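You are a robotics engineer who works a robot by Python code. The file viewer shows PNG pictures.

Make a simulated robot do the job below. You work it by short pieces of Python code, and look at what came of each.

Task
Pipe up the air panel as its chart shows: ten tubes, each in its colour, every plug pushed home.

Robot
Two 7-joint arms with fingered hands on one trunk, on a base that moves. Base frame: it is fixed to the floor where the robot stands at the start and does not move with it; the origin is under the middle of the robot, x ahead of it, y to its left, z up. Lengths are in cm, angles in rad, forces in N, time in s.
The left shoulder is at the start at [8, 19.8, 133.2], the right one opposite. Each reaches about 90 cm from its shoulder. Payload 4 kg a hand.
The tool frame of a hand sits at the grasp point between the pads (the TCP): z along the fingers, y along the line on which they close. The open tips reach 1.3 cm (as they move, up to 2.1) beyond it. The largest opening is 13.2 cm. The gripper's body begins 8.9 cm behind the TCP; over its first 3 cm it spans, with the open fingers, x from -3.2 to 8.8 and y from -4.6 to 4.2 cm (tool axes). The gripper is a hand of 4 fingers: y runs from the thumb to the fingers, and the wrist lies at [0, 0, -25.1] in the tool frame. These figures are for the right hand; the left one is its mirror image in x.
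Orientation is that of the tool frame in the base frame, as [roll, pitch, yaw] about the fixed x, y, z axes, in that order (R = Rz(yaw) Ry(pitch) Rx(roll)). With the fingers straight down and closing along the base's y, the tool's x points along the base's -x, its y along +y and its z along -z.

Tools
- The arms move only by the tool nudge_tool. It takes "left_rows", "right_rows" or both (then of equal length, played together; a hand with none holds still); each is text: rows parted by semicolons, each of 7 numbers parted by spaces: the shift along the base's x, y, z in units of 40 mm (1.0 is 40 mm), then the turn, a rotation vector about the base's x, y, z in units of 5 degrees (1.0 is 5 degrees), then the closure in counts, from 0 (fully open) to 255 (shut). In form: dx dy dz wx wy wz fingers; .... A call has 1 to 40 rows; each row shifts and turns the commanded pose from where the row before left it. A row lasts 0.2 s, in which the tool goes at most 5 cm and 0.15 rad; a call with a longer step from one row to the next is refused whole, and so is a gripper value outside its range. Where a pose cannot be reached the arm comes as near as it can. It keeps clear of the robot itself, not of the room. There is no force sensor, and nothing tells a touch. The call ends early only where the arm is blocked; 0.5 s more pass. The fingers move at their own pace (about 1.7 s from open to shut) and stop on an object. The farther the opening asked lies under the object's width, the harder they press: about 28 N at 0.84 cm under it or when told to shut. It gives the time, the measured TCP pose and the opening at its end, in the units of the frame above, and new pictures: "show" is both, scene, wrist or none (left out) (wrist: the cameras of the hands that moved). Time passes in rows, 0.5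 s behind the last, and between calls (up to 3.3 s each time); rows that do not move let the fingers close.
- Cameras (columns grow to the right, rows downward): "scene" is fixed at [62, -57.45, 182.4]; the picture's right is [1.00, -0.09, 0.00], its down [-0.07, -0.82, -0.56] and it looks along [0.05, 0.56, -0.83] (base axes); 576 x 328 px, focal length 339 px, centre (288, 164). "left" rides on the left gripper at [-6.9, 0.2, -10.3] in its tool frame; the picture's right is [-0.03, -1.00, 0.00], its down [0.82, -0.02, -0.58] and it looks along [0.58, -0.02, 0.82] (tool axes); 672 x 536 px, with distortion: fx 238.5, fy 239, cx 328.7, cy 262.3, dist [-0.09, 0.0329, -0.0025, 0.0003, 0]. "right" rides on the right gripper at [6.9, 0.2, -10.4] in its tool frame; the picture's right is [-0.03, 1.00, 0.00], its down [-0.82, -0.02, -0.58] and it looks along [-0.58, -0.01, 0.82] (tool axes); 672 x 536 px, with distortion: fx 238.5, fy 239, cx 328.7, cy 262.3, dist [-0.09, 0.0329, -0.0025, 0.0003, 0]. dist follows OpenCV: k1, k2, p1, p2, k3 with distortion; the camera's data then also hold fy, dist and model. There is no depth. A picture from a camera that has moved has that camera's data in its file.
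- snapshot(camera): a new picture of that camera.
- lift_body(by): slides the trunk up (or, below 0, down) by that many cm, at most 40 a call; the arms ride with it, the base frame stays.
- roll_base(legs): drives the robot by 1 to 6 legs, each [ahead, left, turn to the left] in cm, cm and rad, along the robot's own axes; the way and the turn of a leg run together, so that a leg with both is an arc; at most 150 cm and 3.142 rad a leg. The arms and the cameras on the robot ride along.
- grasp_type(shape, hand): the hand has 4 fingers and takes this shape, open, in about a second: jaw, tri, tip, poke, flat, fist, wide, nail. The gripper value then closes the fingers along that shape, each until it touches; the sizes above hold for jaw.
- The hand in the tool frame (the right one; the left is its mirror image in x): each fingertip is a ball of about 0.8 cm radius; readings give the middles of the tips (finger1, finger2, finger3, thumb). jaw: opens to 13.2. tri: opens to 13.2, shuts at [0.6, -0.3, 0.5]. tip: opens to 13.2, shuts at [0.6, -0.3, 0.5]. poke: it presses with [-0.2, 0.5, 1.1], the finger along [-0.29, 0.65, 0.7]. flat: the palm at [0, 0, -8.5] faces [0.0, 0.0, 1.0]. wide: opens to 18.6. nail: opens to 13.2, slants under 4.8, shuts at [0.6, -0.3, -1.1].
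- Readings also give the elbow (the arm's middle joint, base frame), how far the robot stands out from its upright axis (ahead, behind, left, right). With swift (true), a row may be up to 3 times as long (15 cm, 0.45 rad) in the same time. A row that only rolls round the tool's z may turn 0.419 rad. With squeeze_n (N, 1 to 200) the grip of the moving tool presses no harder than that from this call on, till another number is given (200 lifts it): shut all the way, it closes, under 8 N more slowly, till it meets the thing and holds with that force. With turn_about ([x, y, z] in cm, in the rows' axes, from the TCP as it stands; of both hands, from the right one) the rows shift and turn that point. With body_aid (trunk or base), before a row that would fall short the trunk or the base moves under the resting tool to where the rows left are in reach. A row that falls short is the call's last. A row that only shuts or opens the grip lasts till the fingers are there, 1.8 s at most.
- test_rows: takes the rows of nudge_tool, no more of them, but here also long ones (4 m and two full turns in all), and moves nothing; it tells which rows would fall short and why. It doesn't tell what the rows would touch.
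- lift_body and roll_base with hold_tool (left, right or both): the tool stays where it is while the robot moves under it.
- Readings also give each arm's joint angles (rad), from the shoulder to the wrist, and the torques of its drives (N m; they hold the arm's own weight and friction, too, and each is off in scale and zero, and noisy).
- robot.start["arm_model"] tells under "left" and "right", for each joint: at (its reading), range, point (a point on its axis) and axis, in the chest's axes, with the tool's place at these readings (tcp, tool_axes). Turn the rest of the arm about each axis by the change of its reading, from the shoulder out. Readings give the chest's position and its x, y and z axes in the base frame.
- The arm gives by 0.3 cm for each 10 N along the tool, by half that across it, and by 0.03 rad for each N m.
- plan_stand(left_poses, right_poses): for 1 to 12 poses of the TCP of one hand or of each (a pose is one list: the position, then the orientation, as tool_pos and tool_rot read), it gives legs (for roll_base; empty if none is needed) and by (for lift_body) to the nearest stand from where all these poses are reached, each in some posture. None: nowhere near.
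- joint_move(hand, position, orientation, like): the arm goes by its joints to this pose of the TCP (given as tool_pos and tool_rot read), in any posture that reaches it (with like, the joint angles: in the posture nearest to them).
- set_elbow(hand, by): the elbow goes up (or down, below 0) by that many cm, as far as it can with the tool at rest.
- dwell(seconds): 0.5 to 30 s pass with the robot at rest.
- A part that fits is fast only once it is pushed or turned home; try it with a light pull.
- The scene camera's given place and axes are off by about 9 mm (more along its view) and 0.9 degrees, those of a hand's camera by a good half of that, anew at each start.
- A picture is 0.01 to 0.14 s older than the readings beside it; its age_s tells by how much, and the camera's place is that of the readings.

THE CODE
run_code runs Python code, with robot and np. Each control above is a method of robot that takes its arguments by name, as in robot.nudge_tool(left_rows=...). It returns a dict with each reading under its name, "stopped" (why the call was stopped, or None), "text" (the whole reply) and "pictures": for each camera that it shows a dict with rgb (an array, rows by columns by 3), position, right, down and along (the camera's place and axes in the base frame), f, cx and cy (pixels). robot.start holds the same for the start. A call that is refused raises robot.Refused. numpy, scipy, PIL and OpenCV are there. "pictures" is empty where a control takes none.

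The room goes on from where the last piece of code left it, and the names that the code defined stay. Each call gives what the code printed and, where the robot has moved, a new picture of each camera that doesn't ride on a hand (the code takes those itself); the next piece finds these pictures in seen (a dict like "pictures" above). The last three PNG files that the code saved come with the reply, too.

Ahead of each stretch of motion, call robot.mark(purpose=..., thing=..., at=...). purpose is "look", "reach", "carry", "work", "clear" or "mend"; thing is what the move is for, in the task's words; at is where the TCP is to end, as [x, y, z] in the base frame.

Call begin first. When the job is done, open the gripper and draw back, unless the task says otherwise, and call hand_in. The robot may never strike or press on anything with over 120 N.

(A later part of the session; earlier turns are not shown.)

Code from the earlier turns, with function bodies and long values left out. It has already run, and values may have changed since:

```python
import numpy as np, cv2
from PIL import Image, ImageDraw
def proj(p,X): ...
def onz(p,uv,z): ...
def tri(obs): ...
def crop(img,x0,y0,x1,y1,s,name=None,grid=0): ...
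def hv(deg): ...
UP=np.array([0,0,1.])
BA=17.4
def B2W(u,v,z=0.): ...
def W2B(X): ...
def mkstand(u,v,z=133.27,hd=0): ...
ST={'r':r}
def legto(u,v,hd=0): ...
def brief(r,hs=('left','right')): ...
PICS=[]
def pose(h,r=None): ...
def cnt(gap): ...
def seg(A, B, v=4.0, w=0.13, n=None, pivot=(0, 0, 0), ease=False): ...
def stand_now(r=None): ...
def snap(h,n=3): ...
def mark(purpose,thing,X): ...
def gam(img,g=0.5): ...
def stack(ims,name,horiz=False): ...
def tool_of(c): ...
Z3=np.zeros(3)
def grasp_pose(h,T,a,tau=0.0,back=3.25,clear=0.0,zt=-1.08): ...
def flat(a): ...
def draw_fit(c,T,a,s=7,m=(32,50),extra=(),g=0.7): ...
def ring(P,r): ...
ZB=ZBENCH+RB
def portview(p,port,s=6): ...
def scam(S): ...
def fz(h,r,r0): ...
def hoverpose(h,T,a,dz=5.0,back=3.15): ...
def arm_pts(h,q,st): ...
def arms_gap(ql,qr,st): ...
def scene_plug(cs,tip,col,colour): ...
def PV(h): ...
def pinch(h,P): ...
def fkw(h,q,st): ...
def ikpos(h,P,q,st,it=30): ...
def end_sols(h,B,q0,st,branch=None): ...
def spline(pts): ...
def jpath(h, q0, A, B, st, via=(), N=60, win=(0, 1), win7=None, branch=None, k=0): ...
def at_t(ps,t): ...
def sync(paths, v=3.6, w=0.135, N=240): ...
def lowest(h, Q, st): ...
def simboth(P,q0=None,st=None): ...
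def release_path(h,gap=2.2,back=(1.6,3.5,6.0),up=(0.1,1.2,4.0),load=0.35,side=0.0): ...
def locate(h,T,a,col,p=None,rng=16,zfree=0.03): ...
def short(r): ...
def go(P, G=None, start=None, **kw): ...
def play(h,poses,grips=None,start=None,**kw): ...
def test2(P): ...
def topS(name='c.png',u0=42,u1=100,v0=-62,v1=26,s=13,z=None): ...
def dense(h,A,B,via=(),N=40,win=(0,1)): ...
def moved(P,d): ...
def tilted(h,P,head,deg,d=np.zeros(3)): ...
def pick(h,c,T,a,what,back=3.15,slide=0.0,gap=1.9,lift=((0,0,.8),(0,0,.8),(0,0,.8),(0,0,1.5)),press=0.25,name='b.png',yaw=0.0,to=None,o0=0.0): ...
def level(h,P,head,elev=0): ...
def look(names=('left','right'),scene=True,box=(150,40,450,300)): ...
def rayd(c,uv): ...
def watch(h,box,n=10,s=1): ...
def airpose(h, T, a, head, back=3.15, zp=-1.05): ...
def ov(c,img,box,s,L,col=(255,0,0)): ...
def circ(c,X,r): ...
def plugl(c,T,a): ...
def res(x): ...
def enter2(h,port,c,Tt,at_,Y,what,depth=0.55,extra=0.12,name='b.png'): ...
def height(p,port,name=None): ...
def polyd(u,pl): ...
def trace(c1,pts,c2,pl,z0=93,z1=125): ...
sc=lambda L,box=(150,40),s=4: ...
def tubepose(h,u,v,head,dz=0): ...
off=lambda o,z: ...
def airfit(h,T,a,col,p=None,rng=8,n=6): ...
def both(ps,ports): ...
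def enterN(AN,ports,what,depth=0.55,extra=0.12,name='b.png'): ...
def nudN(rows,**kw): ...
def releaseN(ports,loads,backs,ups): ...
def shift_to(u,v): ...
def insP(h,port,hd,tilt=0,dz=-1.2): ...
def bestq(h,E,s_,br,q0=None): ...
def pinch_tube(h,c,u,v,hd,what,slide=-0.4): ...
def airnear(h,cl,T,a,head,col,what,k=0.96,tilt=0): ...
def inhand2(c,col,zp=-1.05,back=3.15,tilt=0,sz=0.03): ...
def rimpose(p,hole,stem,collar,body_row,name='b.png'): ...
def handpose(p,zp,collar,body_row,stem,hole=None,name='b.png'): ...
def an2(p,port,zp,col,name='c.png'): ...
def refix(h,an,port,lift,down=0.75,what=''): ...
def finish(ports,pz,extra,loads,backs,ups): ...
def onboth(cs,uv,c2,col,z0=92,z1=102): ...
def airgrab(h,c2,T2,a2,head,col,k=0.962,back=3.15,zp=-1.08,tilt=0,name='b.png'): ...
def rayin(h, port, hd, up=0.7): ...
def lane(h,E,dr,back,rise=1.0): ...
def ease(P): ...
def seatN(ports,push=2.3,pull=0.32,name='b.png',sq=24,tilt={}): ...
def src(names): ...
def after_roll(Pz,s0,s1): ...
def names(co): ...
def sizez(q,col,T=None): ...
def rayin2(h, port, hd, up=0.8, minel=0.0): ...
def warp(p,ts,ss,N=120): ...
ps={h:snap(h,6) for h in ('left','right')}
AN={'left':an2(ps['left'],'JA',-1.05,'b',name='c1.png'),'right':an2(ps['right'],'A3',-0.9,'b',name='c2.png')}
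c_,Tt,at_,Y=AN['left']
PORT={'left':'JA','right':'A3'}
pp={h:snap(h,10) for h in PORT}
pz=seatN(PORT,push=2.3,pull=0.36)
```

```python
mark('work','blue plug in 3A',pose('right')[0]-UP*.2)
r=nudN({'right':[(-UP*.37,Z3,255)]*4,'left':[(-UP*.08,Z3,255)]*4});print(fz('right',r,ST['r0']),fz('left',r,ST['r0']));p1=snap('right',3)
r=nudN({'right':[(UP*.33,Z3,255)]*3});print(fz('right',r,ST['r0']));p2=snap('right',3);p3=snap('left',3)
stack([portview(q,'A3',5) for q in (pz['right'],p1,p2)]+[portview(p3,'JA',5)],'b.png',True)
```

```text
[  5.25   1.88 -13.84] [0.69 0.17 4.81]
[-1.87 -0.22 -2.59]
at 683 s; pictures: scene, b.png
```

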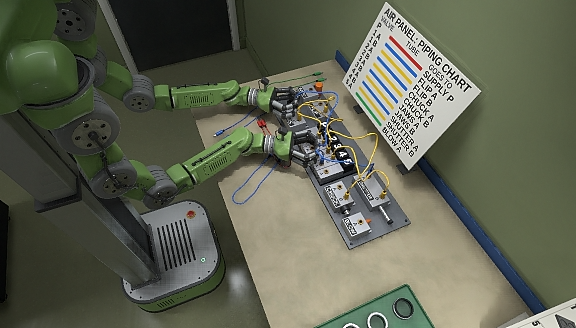

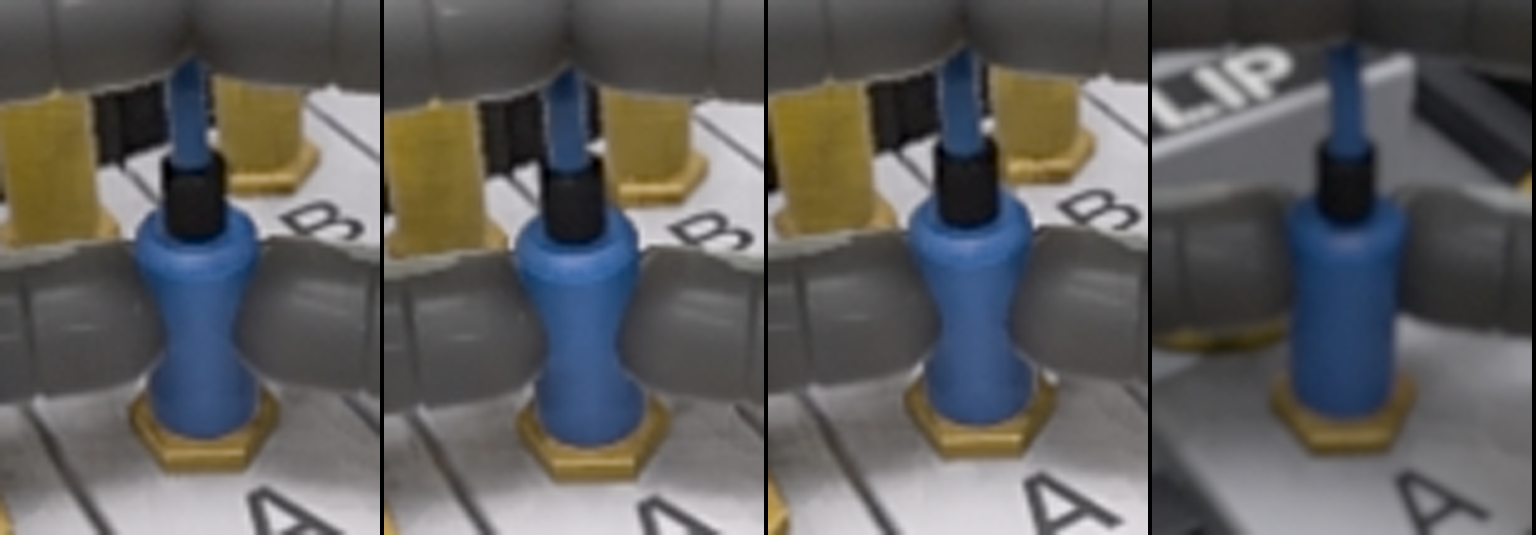

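```python
releaseN(PORT,{'left':0.1,'right':-0.1},{'left':(1.6,4,7.5),'right':(1.6,4,7.5)},{'left':(0.1,1.0,2.8),'right':(0.1,1.0,2.8)})
ps=look();stack([height(ps['left'],'JA'),height(ps['right'],'A3'),height(ps['left'],'JB'),height(ps['right'],'A4')],'c.png',True)
```

```text
left t 685.5 at [74.08  8.46 99.59] err [0.19 0.28 0.1 ] 0.2 deg gap 2.34 q [-0.01 -0.5   0.8   1.26  1.79 -0.69  0.16]
right t 685.5 at [ 71.73 -13.17  99.11] err [-0.18 -0.05 -0.03] 0.2 deg gap 2.34 q [-0.52 -0.29  0.39  1.55  1.29  1.2  -0.39]
JA gap under body 0.19 [ 0.24 -0.04]
A3 gap under body 0.17 [ 0.1  -0.08]
JB gap under body 0.53 [0.09 0.1 ]
A4 gap under body 0.46 [ 0.06 -0.03]
at 686 s; pictures: scene, b.png, a.png, c.png
```

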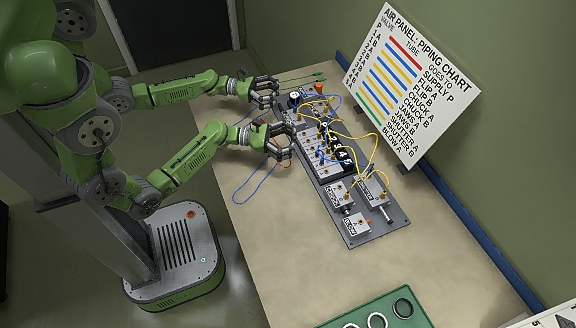

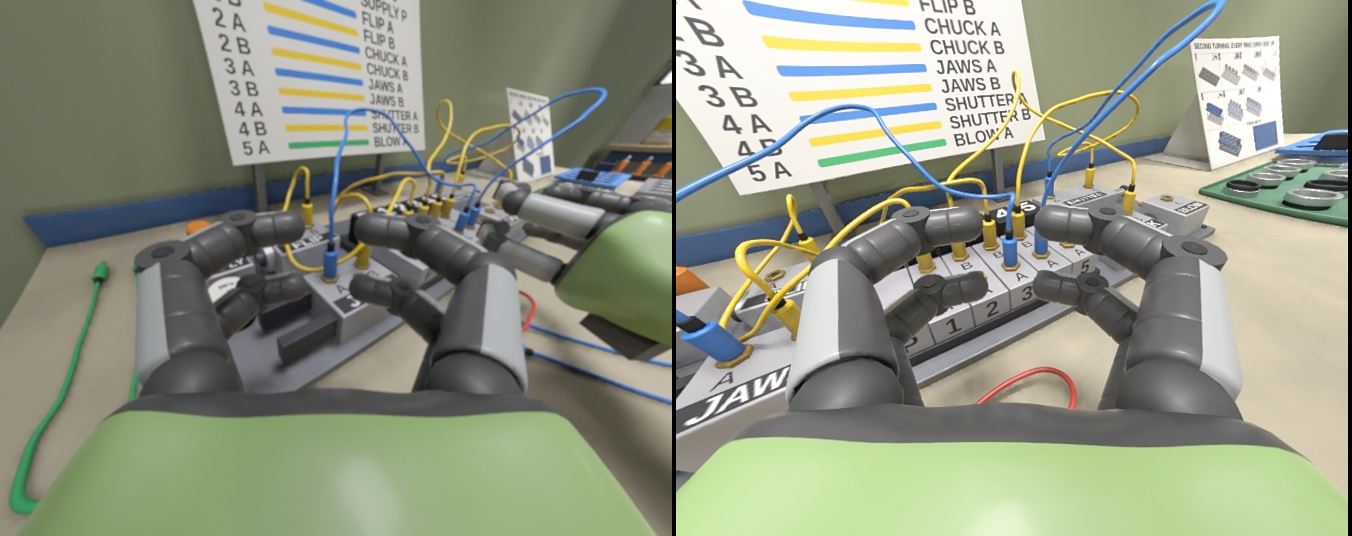

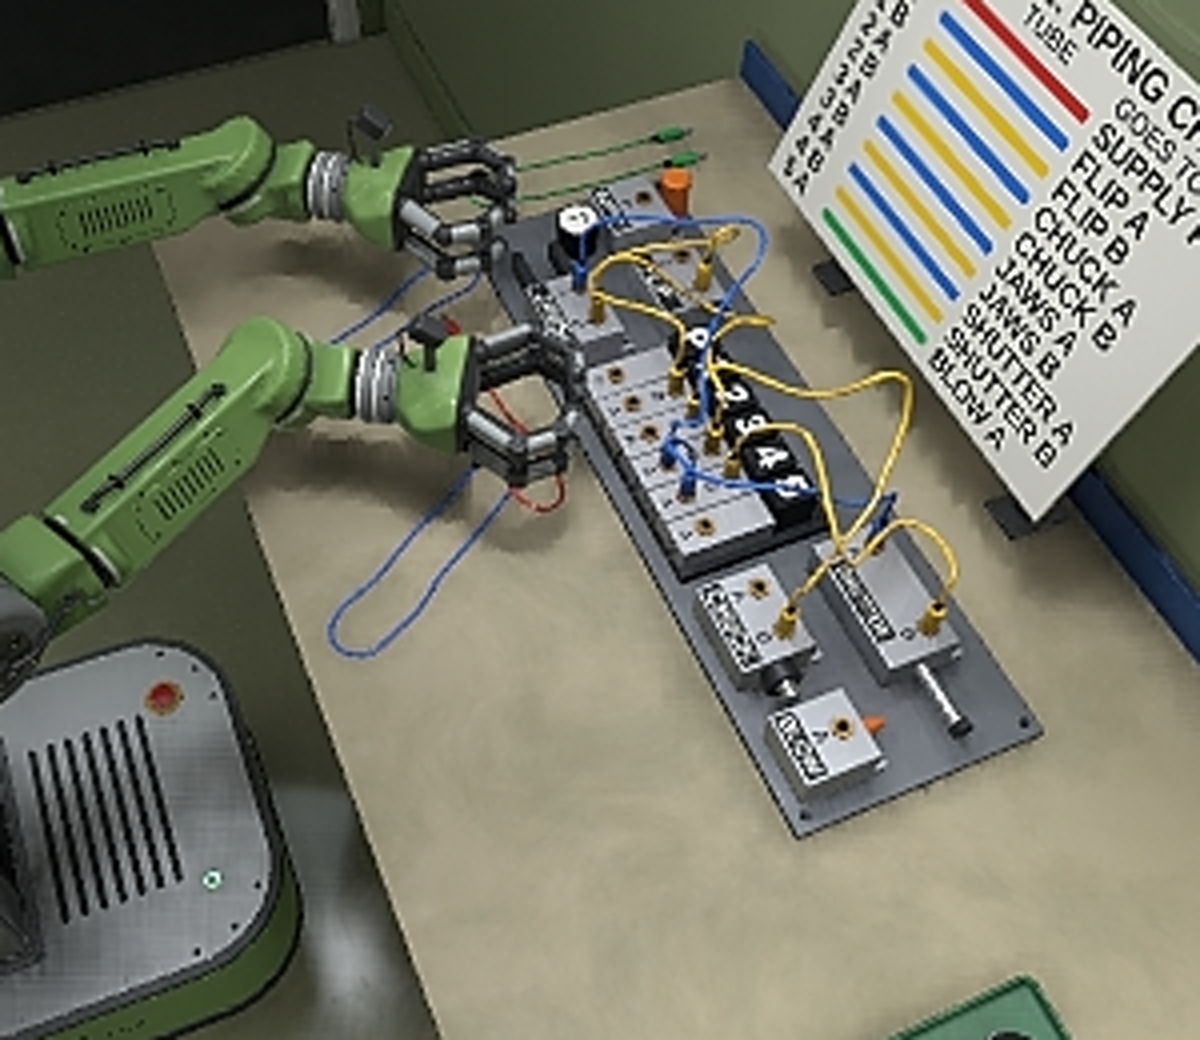

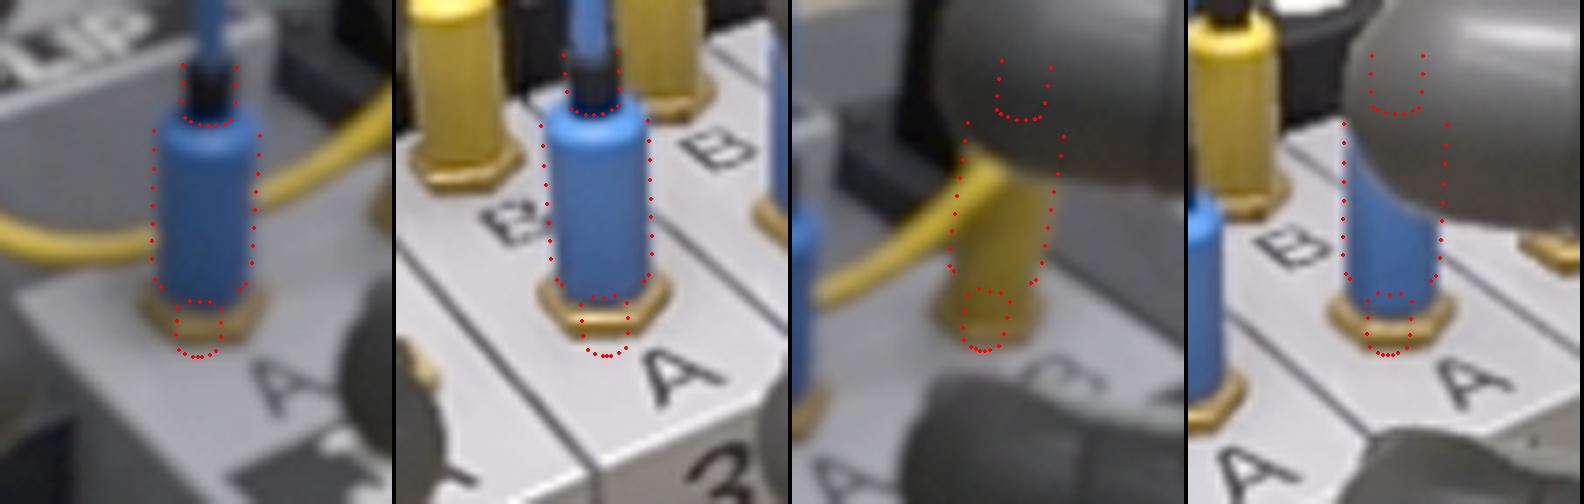

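```python
TBl={'r':(B2W(50.9,3.5,ZB),hv(BA-152)),'l':(B2W(48.8,7.2,ZB),hv(BA-155))}
def sols(h,E,s_,br):
    return [np.round(q,2).tolist() for q in end_sols(h,E,np.array([0,0,.6,1,1.4,.7*br,.2]),s_,br)]
for (u,v) in [(14.8,3.5),(14.8,-10),(14.8,-18),(9,-10),(9,-18),(9,3.5)]:
    s_=mkstand(u,v);print('--',u,v)
    for h,br in (('left',-1),('right',1)):
        print('  pick',h,sols(h,grasp_pose(h,*TBl['r'],back=3.15),s_,br))
    print('  A2',[bestq('left',insP('left','A2',hd),s_,-1) for hd in (-30,-40)],'\n  CA',[bestq('right',insP('right','CA',hd),s_,1) for hd in (-15,-25)])
```

```text
-- 14.8 3.5
  pick left [[-0.49, -0.48, 1.25, 1.05, 0.84, -2.29, -2.9]]
  pick right [[-0.6, -0.25, 0.94, 1.21, 2.2, 2.44, -2.4]]
  A2 [None, [-0.53, 0.25, -0.0, 1.29, 1.86, -0.19, -0.2]] 
  CA [[0.23, -0.11, 0.22, 1.46, 1.69, 0.02, -0.13], [0.11, -0.36, 0.83, 0.97, 1.09, 0.39, 0.31]]
-- 14.8 -10
  pick left [[-0.12, -0.73, 1.42, 1.09, 0.79, -2.22, 2.97], [-0.12, -0.27, 0.56, 1.74, 1.24, -2.8, -2.87]]
  pick right [[-0.83, 0.12, 0.83, 0.85, 2.34, 2.24, -2.03]]
  A2 [[-0.31, -0.08, 0.26, 1.38, 1.68, -0.22, 0.0], [-0.2, -0.13, 0.48, 1.17, 1.82, -0.55, 0.02]] 
  CA [[-0.17, -0.38, 0.79, 1.05, 1.19, 0.5, 0.15], [-0.27, -0.23, 0.62, 1.1, 1.26, 0.81, -0.09]]
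-- 14.8 -18
  pick left [[0.12, -0.8, 1.55, 0.96, 0.74, -2.13, 2.67]]
  pick right [[-0.93, 0.43, 0.72, 0.49, 2.48, 2.01, -1.8]]
  A2 [[-0.09, -0.23, 0.48, 1.28, 1.78, -0.49, 0.02], [0.01, -0.21, 0.59, 1.11, 1.87, -0.81, 0.09]] 
  CA [[-0.39, -0.25, 0.66, 1.07, 1.26, 0.75, -0.04], [-0.47, -0.09, 0.51, 1.07, 1.23, 1.05, -0.18]]
-- 9 -10
  pick left [[-0.1, -0.46, 1.35, 0.87, 0.78, -2.2, 2.94], [-0.1, 0.01, 0.36, 1.67, 1.23, -2.79, -2.89]]
  pick right [[-0.75, 0.3, 1.13, 0.06, 2.57, 1.81, -1.88]]
  A2 [[-0.27, 0.14, 0.17, 1.21, 1.84, -0.28, -0.13], [-0.18, 0.11, 0.38, 0.99, 1.9, -0.59, -0.05]] 
  CA [[-0.15, -0.15, 0.74, 0.83, 1.11, 0.48, 0.25], [-0.24, -0.02, 0.58, 0.88, 1.2, 0.77, 0.01]]
-- 9 -18
  pick left [[0.11, -0.51, 1.51, 0.7, 0.71, -2.09, 2.67]]
  pick right [[-0.85, 0.73, 0.63, 0.07, 2.62, 1.72, -1.74]]
  A2 [[-0.08, -0.0, 0.39, 1.11, 1.84, -0.5, -0.03], [0.01, 0.13, 0.25, 1.11, 1.87, -0.81, 0.1]] 
  CA [[-0.34, -0.04, 0.63, 0.85, 1.19, 0.69, 0.07], [-0.41, 0.11, 0.52, 0.79, 1.17, 0.98, -0.05]]
-- 9 3.5
  pick left [[-0.43, -0.15, 0.94, 1.07, 0.89, -2.37, -2.91]]
  pick right [[-0.52, -0.21, 1.45, 0.38, 2.49, 1.98, -2.19]]
  A2 [None, [-0.46, 0.47, -0.08, 1.06, 2.16, -0.29, -0.46]] 
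  CA [[0.2, -0.13, 0.72, 0.84, 0.28, 0.17, 1.21], [0.09, -0.11, 0.76, 0.76, 1.01, 0.42, 0.38]]
at 686 s; pictures: none, as the robot has not moved
```

```python
st0=stand_now();s1=mkstand(9.5,-15.5);qR=np.array(ST['r']['right_joint angles']);qL=np.array(ST['r']['left_joint angles']);q0={'left':qL,'right':qR}
A={h:after_roll(pose(h),st0,s1) for h in q0};print({h:W2B(A[h][0]) for h in A})
Tb,ab=TBl['r'];H=hoverpose('left',Tb,ab,dz=4.5);G=grasp_pose('left',Tb,ab,back=3.15);G4=moved(G,UP*3.9)
WR=level('right',B2W(61,-24,98.5),-2,0)
pl=jpath('left',qL,A['left'],H,s1,via=[B2W(61,-2,96.5)]);pr=jpath('right',qR,A['right'],A['right'],s1)
P=sync({'left':pl});P['right']=[A['right']]*len(P['left']);q1=simboth(P,q0,s1)
q2=simboth({'left':seg(H,G4,v=1),'right':[A['right']]*len(seg(H,G4,v=1))},q1,s1)
U=level('left',B2W(58.5,-1,133),-30,31)
pl=jpath('left',q2['left'],G4,U,s1,via=[B2W(56,6,104),B2W(58,3,119)],win=(.08,.72));P=sync({'left':pl});P['right']=[A['right']]*len(P['left']);q3=simboth(P,q2,s1)
for hd in (15,0,-15):
    Gr=level('right',B2W(62,-3,96.4),hd,0);f_=hv(BA+hd)
    pr=jpath('right',qR,A['right'],Gr,s1,via=[pinch('right',Gr)-f_*7+hv(BA-90)*6,pinch('right',Gr)-f_*4.5]);P=sync({'right':pr});P['left']=[U]*len(P['right']);print('hd',hd);q4=simboth(P,q3,s1)
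```

```text
{'left': array([ 68.95, -10.22, 100.02]), 'right': array([ 66.71, -31.87,  99.54])}
 left 16 err 0.01 end [ 0.04 -0.58  1.66  0.7   0.79 -2.23  2.81] margin [1.59 0.43 0.   0.67 1.15 0.63 0.19] minJ6 0.85 step 0.25
    over bench, panel [ 4.2 99. ]
 right 16 err 0.00 end [-0.52 -0.28  0.39  1.54  1.29  1.2  -0.39] margin [1.35 0.87 0.85 1.03 1.57 1.66 2.62] minJ6 1.20 step 0.01
    over bench, panel [ 6.2 99. ]
  arms gap min 10.2 at 0, end 17.0; plugs apart max 38.6
 left 1 err 0.00 end [ 0.04 -0.58  1.64  0.71  0.78 -2.21  2.8 ] margin [1.83 0.58 0.02 0.67 2.08 0.65 0.2 ] minJ6 2.21 step 0.02
    over bench, panel [ 3.6 99. ]
 right 1 err 0.00 end [-0.52 -0.28  0.39  1.54  1.29  1.2  -0.39] margin [1.35 0.87 0.85 1.03 1.57 1.66 2.62] minJ6 1.20 step 0.00
    over bench, panel [ 6.2 99. ]
  arms gap min 17.1 at 0, end 17.1; plugs apart max 38.6
 left 13 err 0.01 end [ 0.19 -0.22  1.66  1.46  1.61 -2.48  2.37] margin [1.6  0.44 0.   0.87 1.25 0.38 0.22] minJ6 2.19 step 0.20
    over bench, panel [ 6.5 99. ]
 right 13 err 0.00 end [-0.52 -0.28  0.39  1.54  1.29  1.2  -0.39] margin [1.35 0.87 0.85 1.03 1.57 1.66 2.62] minJ6 1.20 step 0.00
    over bench, panel [ 6.2 99. ]
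  arms gap min 17.5 at 0, end 24.3; plugs apart max 47.1
hd 15
 right 11 err 0.00 end [-0.89 -0.2   0.36  1.44  1.43  0.73 -0.24] margin [0.91 0.57 0.81 0.79 1.43 1.7  2.63] minJ6 0.73 step 0.09
    over bench, panel [ 4.8 99. ]
 left 11 err 0.01 end [ 0.19 -0.22  1.66  1.46  1.61 -2.48  2.37] margin [1.68 0.93 0.   1.11 1.25 0.38 0.63] minJ6 2.48 step 0.00
    over bench, panel [44. 99.]
  arms gap min 15.8 at 9, end 15.9; plugs apart max 45.6
hd 0
 right 11 err 0.00 end [-1.01 -0.04  0.33  1.29  1.26  1.18 -0.34] margin [0.78 0.63 0.79 0.84 1.57 1.66 2.62] minJ6 1.18 step 0.11
    over bench, panel [ 4.8 99. ]
 left 11 err 0.01 end [ 0.19 -0.22  1.66  1.46  1.61 -2.48  2.37] margin [1.68 0.93 0.   1.11 1.25 0.38 0.63] minJ6 2.48 step 0.00
    over bench, panel [44. 99.]
  arms gap min 12.2 at 9, end 12.5; plugs apart max 45.5
hd -15
 right 11 err 0.00 end [-1.07  0.18  0.28  1.06  1.09  1.58 -0.42] margin [0.71 0.69 0.73 0.89 1.58 1.28 2.58] minJ6 1.23 step 0.15
    over bench, panel [ 4.8 99. ]
 left 11 err 0.01 end [ 0.19 -0.22  1.66  1.46  1.61 -2.48  2.37] margin [1.68 0.93 0.   1.11 1.25 0.38 0.63] minJ6 2.48 step 0.00
    over bench, panel [44. 99.]
  arms gap min 10.1 at 9, end 10.4; plugs apart max 45.4
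at 686 s; pictures: none, as the robot has not moved
```

```python
mark('reach','blue tube for 2A to CHUCK A',G[0])
r=robot.roll_base(legs=[legto(9.5,-15.5)]);brief(r);st=stand_now();print(W2B(np.r_[st[0],st[1],0]))
qR=np.array(ST['r']['right_joint angles']);qL=np.array(ST['r']['left_joint angles'])
pl=jpath('left',qL,pose('left'),H,st,via=[B2W(61,-2,96.5)]);P=ease(sync({'left':pl}));simboth(P);ok=test2(P)
```

```text
t 687.7 stopped None base [13.89, -12.57, 0.307] chest z 132.83
left B [ 68.93 -10.71  99.59] rot [-1.052, 1.539, -1.351] gap 2.33 q [-0.01 -0.5   0.8   1.27  1.79 -0.69  0.16]
right B [ 66.57 -32.42  99.15] rot [-1.665, -1.532, -1.67] gap 2.34 q [-0.52 -0.3   0.39  1.55  1.29  1.2  -0.39]
[  9.46 -16.1    0.  ]
 left 17 err 0.01 end [ 0.05 -0.57  1.66  0.71  0.81 -2.25  2.81] margin [1.58 0.44 0.   0.66 1.15 0.61 0.18] minJ6 0.85 step 0.25
    over bench, panel [ 4.2 99. ]
  arms gap min 10.5 at 0, end 17.7
['every row is in reach']
at 688 s; pictures: scene
```

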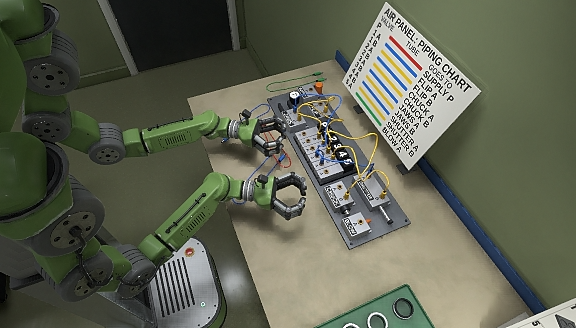

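```python
mark('reach','blue tube for 2A to CHUCK A',G[0]);go(P,{'left':cnt(1.9)})
p=snap('left',4);c,T,a=locate('left',Tb,ab,'b',p=p,rng=14)
stack([draw_fit(c,T,a,s=5,m=(60,53)),Image.fromarray(gam(p['rgb'],.7).astype(np.uint8))],'b.png',True)
```

```text
left t 691.6 at [55.29  6.06 92.1 ] err [ 0.02  0.24 -0.07] 0.3 deg gap 1.83 q [ 0.05 -0.53  1.54  0.86  0.89 -2.37  2.9 ]
left plug tip [50.68  3.89 88.51] head -154.3 [ 0.41  0.28 -0.08  0.27  0.19 -0.47]
at 692 s; pictures: scene, b.png
```

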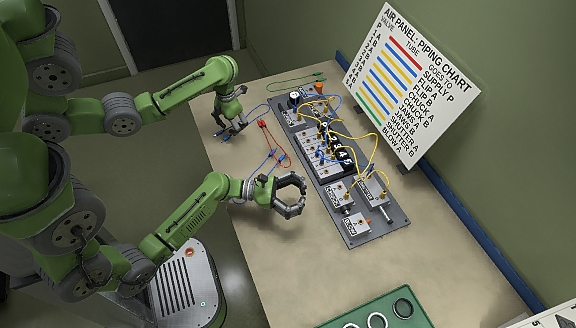

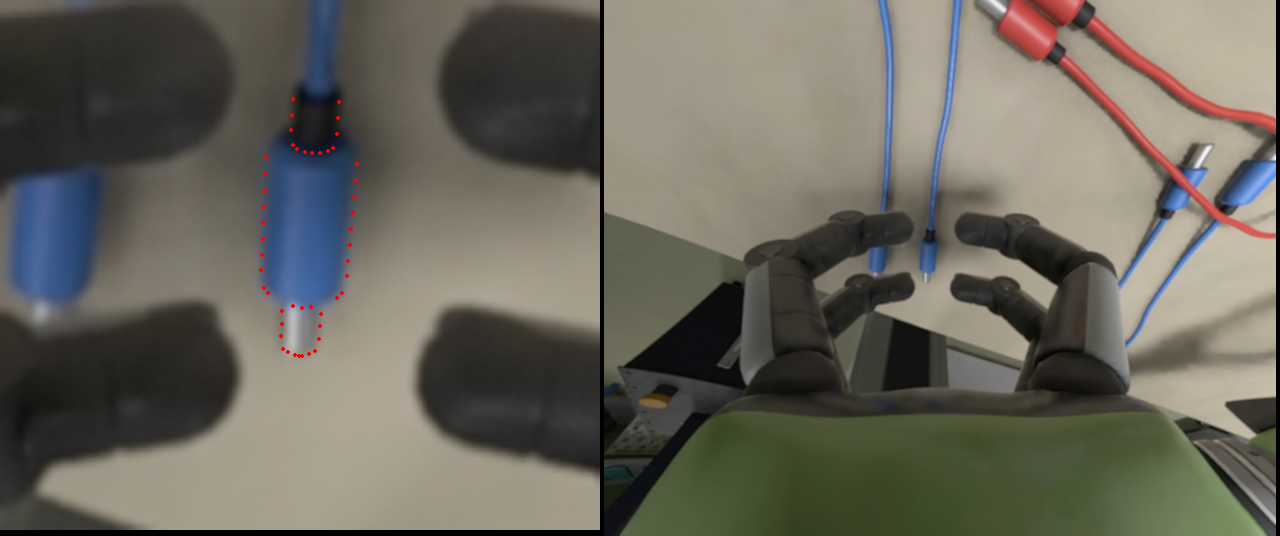

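```python
c,Tt,at_=pick('left',c,T,a,'blue tube for 2A to CHUCK A',slide=1.2,o0=0.2,gap=1.83,to=U[0])
```

```text
left t 694.9 at [55.62  4.99 87.75] err [-0.04  0.03  0.33] 0.3 deg gap 0.4 q [ 0.02 -0.49  1.37  0.88  0.78 -2.2   2.76]
 tq [1.04, 7.18, 10.04, 5.52, -0.01, 0.12, 0.03] tips [[-1.76, 0.67, -0.95], [1.82, 1.45, -1.12], [1.77, -1.42, -1.08], [-1.9, -0.75, -0.94]]
left t 696.4 None at B [55.48  4.96 91.25] gap 0.35 tq [1.37, 9.9, 11.93, 6.45, 0.1, -0.1, 0.03]
 tips [[-1.77, 0.59, -1.14], [1.72, 1.19, -1.18], [1.76, -1.21, -1.18], [-1.93, -0.79, -1.09]]
 in hand [ 4.85  0.   -0.87] [1.   0.   0.03] [-0.17  0.41  0.   -0.14  0.15 -0.43]
at 697 s; pictures: scene, b.png
```

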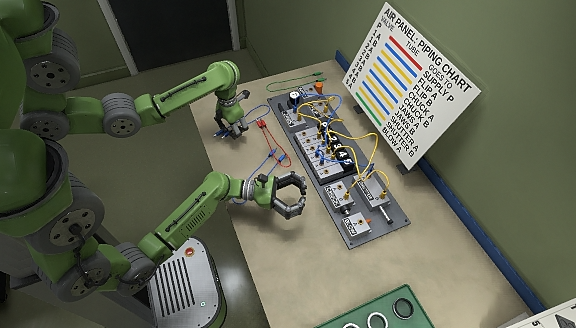

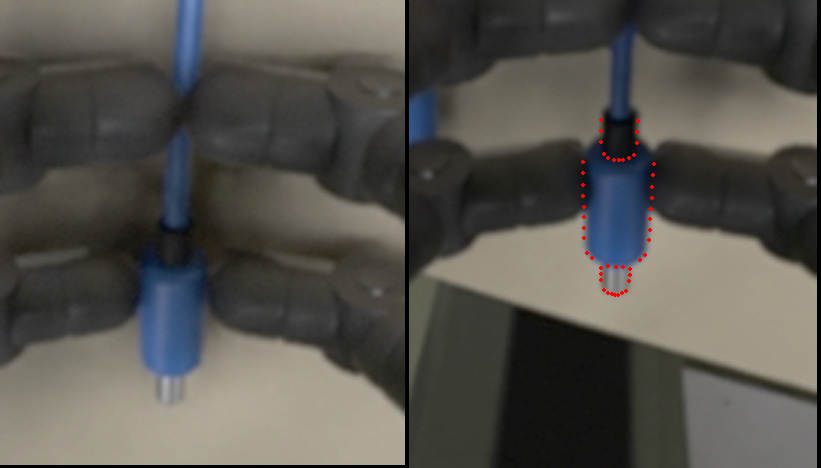

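```python
qL=np.array(ST['r']['left_joint angles']);A=tool_of(c)
U=level('left',B2W(58,-0.5,133),-30,31);U0=moved(U,-UP*11)
pl=jpath('left',qL,A,U0,st,via=[B2W(56.5,5,103),B2W(58,1.5,113)],win=(.08,1))
P=sync({'left':pl},v=3.2);P['left']+=seg(U0,U,v=1.0);P=ease(P);qe=simboth(P)
if test2(P):
    mark('carry','blue tube for 2A to CHUCK A',U[0]);go(P,start={'left':A});ps=look()
```

```text
left 24 err 0.02 end [ 0.22 -0.22  1.66  1.47  1.67 -2.51  2.4 ] margin [1.64 0.42 0.   0.88 1.19 0.35 0.17] minJ6 2.05 step 0.11
    over bench, panel [ 5.8 99. ]
  arms gap min 17.2 at 0, end 24.8
['every row is in reach']
left t 701.8 at [ 59.64  -1.5  134.35] err [ 0.09 -0.11  0.32] 0.3 deg gap 0.35 q [ 0.22 -0.14  1.61  1.49  1.74 -2.58  2.48]
at 704 s; pictures: scene, b.png, a.png
```

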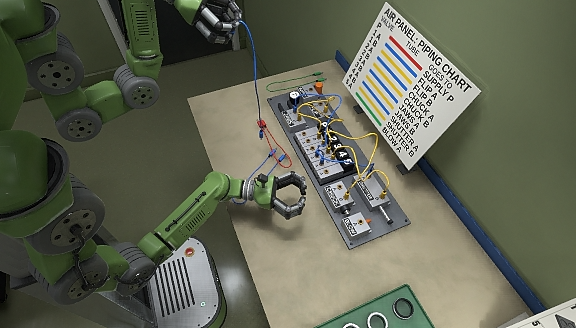

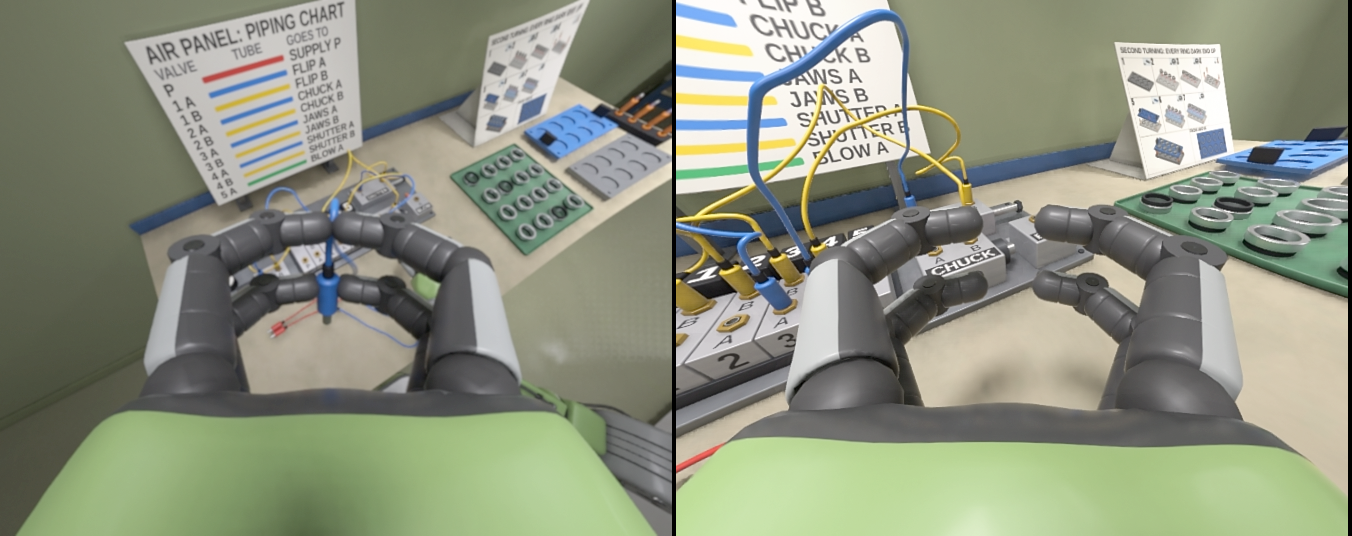

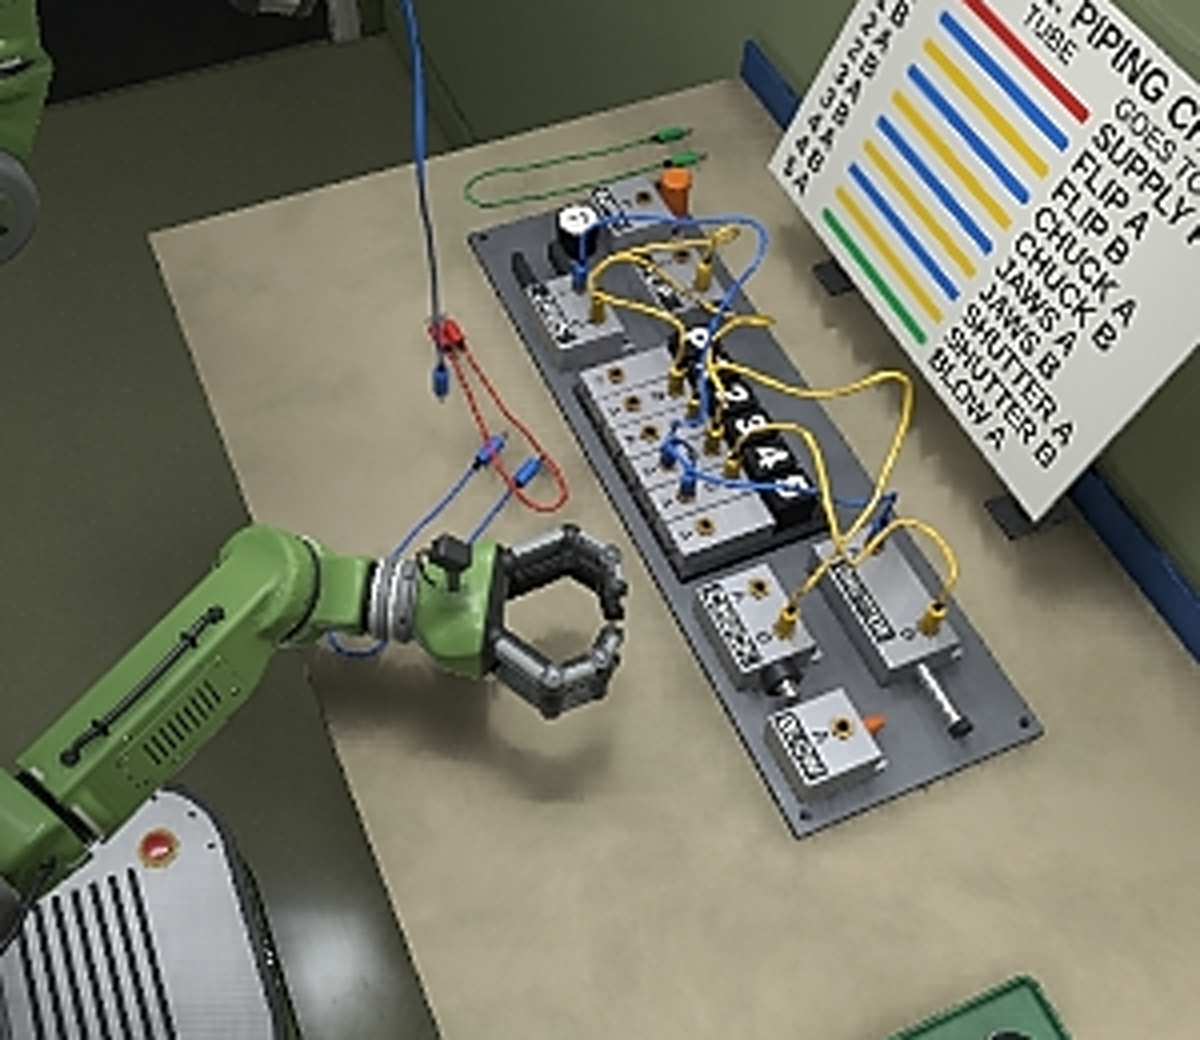

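```python
S=snap('scene',12);cs=scam(S);crop(S['rgb'],245,118,275,150,14,grid=5).save('a.png')
im=np.asarray(S['rgb'],float)[130:143,250:268];w_=np.clip(im[...,2]-im[...,0]-10,0,None);yy,xx=np.mgrid[130:143,250:268];uv=((w_*xx).sum()/w_.sum(),(w_*yy).sum()/w_.sum());print(uv,[W2B(onz(cs,uv,z)) for z in (94,95.8,97.5)])
M=onz(cs,uv,95.9);T1=M-UP*2.5
qR=np.array(ST['r']['right_joint angles']);Gr=airpose('right',T1,-UP,14);f_=hv(BA+14);N1=moved(Gr,-f_*6)
pr=jpath('right',qR,pose('right'),N1,st,via=[B2W(58,-18,98),pinch('right',N1)-f_*.8+hv(BA-90)*4]);P=ease(sync({'right':pr}));simboth(P);ok=test2(P)
print([W2B(pinch('right',x)) for x in P['right']])
```

```text
(np.float64(259.7264367816092), np.float64(131.76781609195402)) [array([63.52, -1.01, 94.  ]), array([63.08, -2.47, 95.8 ]), array([62.67, -3.84, 97.5 ])]
 right 10 err 0.00 end [-1.   -0.37  0.52  1.45  1.36  0.89 -0.27] margin [0.86 0.58 0.97 0.93 1.49 1.69 2.66] minJ6 0.87 step 0.08
    over bench, panel [ 5. 99.]
  arms gap min 14.8 at 9, end 14.8
['every row is in reach']
[array([ 63.66, -29.05,  97.68]), array([ 61.78, -26.26,  97.87]), array([ 60.14, -23.33,  97.97]), array([ 58.79, -20.27,  98.  ]), array([ 57.73, -17.1 ,  97.96]), array([ 56.91, -13.91,  97.44]), array([ 56.45, -10.66,  96.78]), array([56.62, -7.31, 96.55]), array([57.06, -5.17, 96.55]), array([57.28, -3.99, 96.55])]
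at 709 s; pictures: scene, a.png
```

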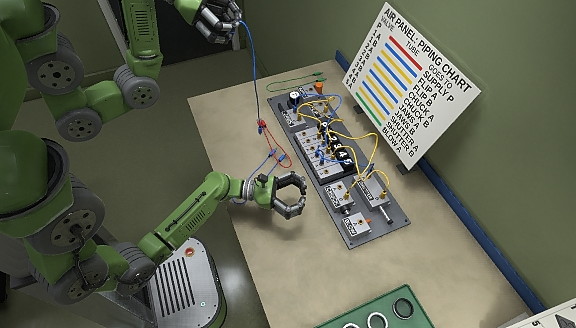

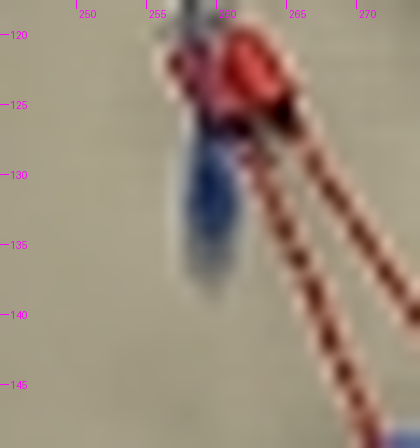

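```python
mark('reach','second blue plug, for CHUCK A',Gr[0]);go(P,{'right':cnt(2.1)})
ST['r']=robot.dwell(seconds=28)
fr=watch('right',(290,170,390,290),n=8,s=2);ps=look(['right'])
stack([crop(gam(q['rgb'],.7),290,170,390,290,2) for q in fr],'c.png',True)
```

```text
right t 712.3 at [58.22 -3.97 98.18] err [-0.04 -0.23 -0.17] 0.4 deg gap 2.08 q [-1.   -0.38  0.53  1.45  1.36  0.89 -0.27]
at 740 s; pictures: scene, b.png, a.png, c.png
```

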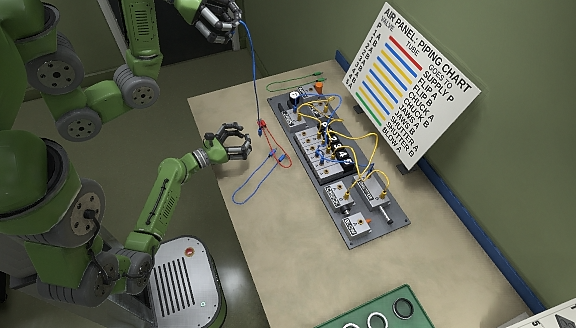

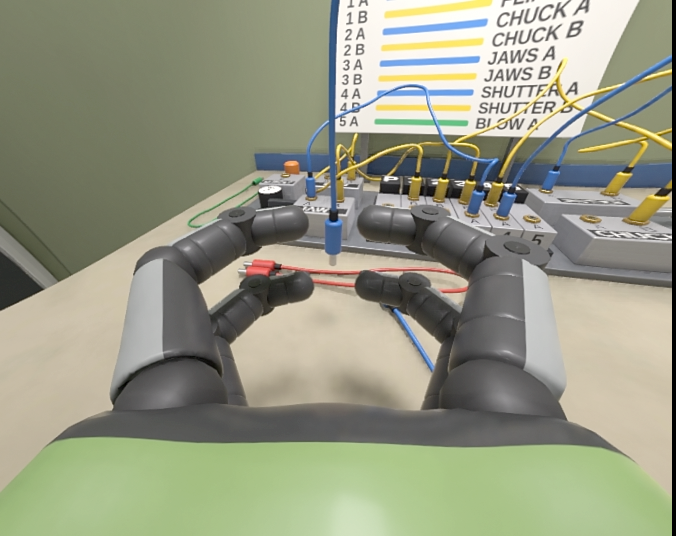

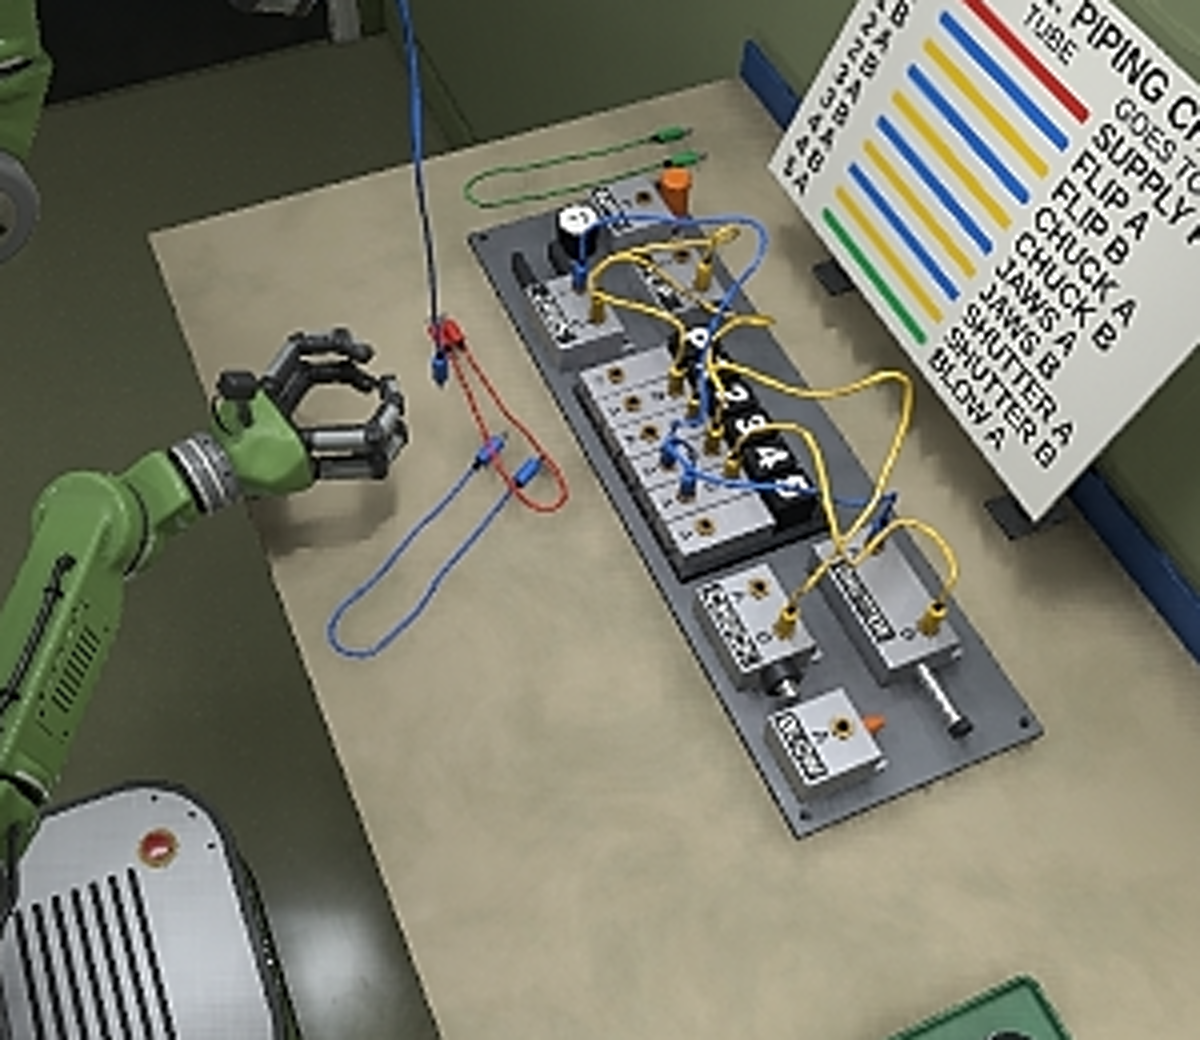

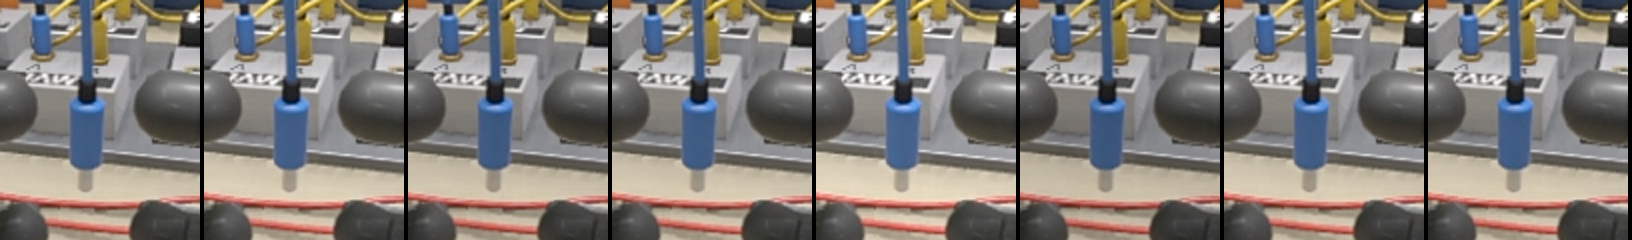

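```python
cl,T2,a2,p=airfit('right',T1,-UP,'b',n=10,rng=14);o=np.array(cl['position']);M2=T2-a2*2.5;print(W2B(T2),W2B(a2))
S=snap('scene',8);cs=scam(S)
stack([ov(cs,gam(S['rgb'],.8),(248,120,272,144),14,plugl(cs,o+(M2-o)*k_+a2*2.5,a2)) for k_ in (.97,1.0,1.03)]+[draw_fit(cl,T2,a2,s=4,m=(35,42))],'a.png',True)
# scene bias nearby: project the red plug as seen by hand cameras
for q in (PICS[-1],): pass
im=np.asarray(S['rgb'],float)[128:138,254:266];w_=np.clip(im[...,2]-im[...,0]-10,0,None);yy,xx=np.mgrid[128:138,254:266];uv=((w_*xx).sum()/w_.sum(),(w_*yy).sum()/w_.sum())
Mt=tri([(cl,proj(cl,M2)),(cs,uv)]);print(uv,W2B(Mt[0]),Mt[1],'k',np.linalg.norm(Mt[0]-o)/np.linalg.norm(M2-o))
```

```text
[63.29 -2.54 93.24] [-0.09  0.01 -1.  ]
(np.float64(259.504132231405), np.float64(130.93526170798899)) [62.99 -2.59 96.15] [array([-1.5, -1.6]), array([0. , 0.5])] k 0.9651121204477688
at 740 s; pictures: a.png
```

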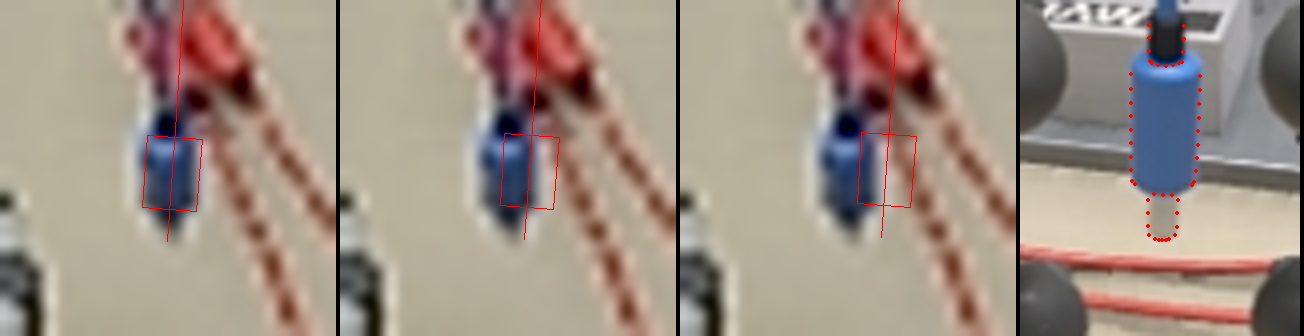

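```python
cF,TF,aF=cl,T2,a2
c2,T2,a2=airnear('right',cl,T2,a2,14,'b','second blue plug, for CHUCK A',k=0.975)
S=snap('scene',8);cs=scam(S);o=np.array(c2['position']);M2=T2-a2*2.5
stack([ov(cs,gam(S['rgb'],.8),(244,120,272,144),14,plugl(cs,o+(M2-o)*k_+a2*2.5,a2)+[circ(cs,tool_of(c2)[0]+tool_of(c2)[1]@np.array(t_),.8) for t_ in ST['r']['right_fingertips']]) for k_ in (.96,.98,1.0)],'a.png',True)
Mt=tri([(cF,proj(cF,TF-aF*2.5)),(c2,proj(c2,M2))]);print('parallax',W2B(Mt[0]),Mt[1],'k',np.linalg.norm(Mt[0]-o)/np.linalg.norm(M2-o))
```

```text
['every row is in reach']
right t 741.6 at [62.44 -2.67 98.27] err [-0.06  0.19 -0.09] 0.4 deg gap 2.08 q [-0.91 -0.29  0.55  1.36  1.48  0.78 -0.3 ]
axis [-0.08  0.01 -1.  ] size [62.92 -2.68 93.6 ] first [63.01 -2.66 93.46] k for first 0.982
parallax [63.59 -2.56 95.68] [array([0.2, 0. ]), array([-0.2, -0. ])] k 1.0190323991459618
at 742 s; pictures: scene, b.png, a.png
```

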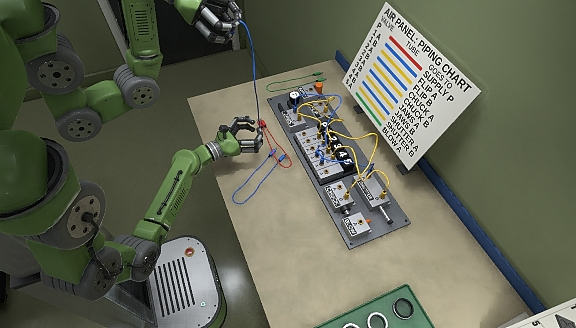

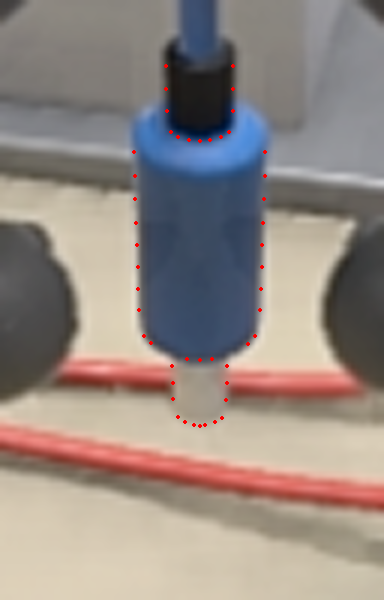

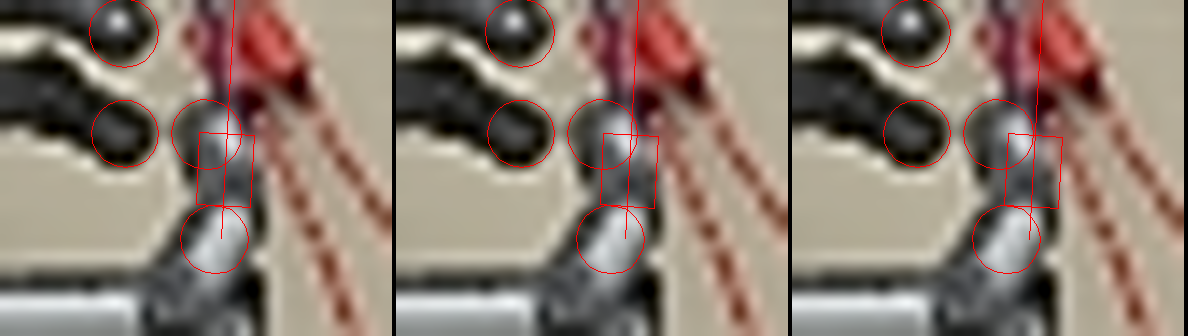

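```python
p=airgrab('right',c2,T2,a2,14,'b',k=0.988,zp=-0.8);print(*sizez(p,'b'))
```

```text
right t 744.1 at [64.15 -2.39 98.34] err [ 0.03  0.1  -0.05] 0.5 deg gap 0.29 q [-0.89 -0.24  0.55  1.31  1.5   0.76 -0.31]
[[1.84, 0.71, -0.96], [-1.87, 1.19, -1.14], [-1.71, -1.23, -1.1], [1.92, -0.84, -1.02]]
[-4.7  -0.12 -2.78] [-0.85 -0.04 -0.53] [ 0.44  0.28 -0.36  0.83 -0.16  0.14]
[-1.86  0.02 -0.91] [-1.   -0.01 -0.06] [ 0.18  0.15 -0.23  0.02 -0.04  0.02]
at 744 s; pictures: scene, b.png
```

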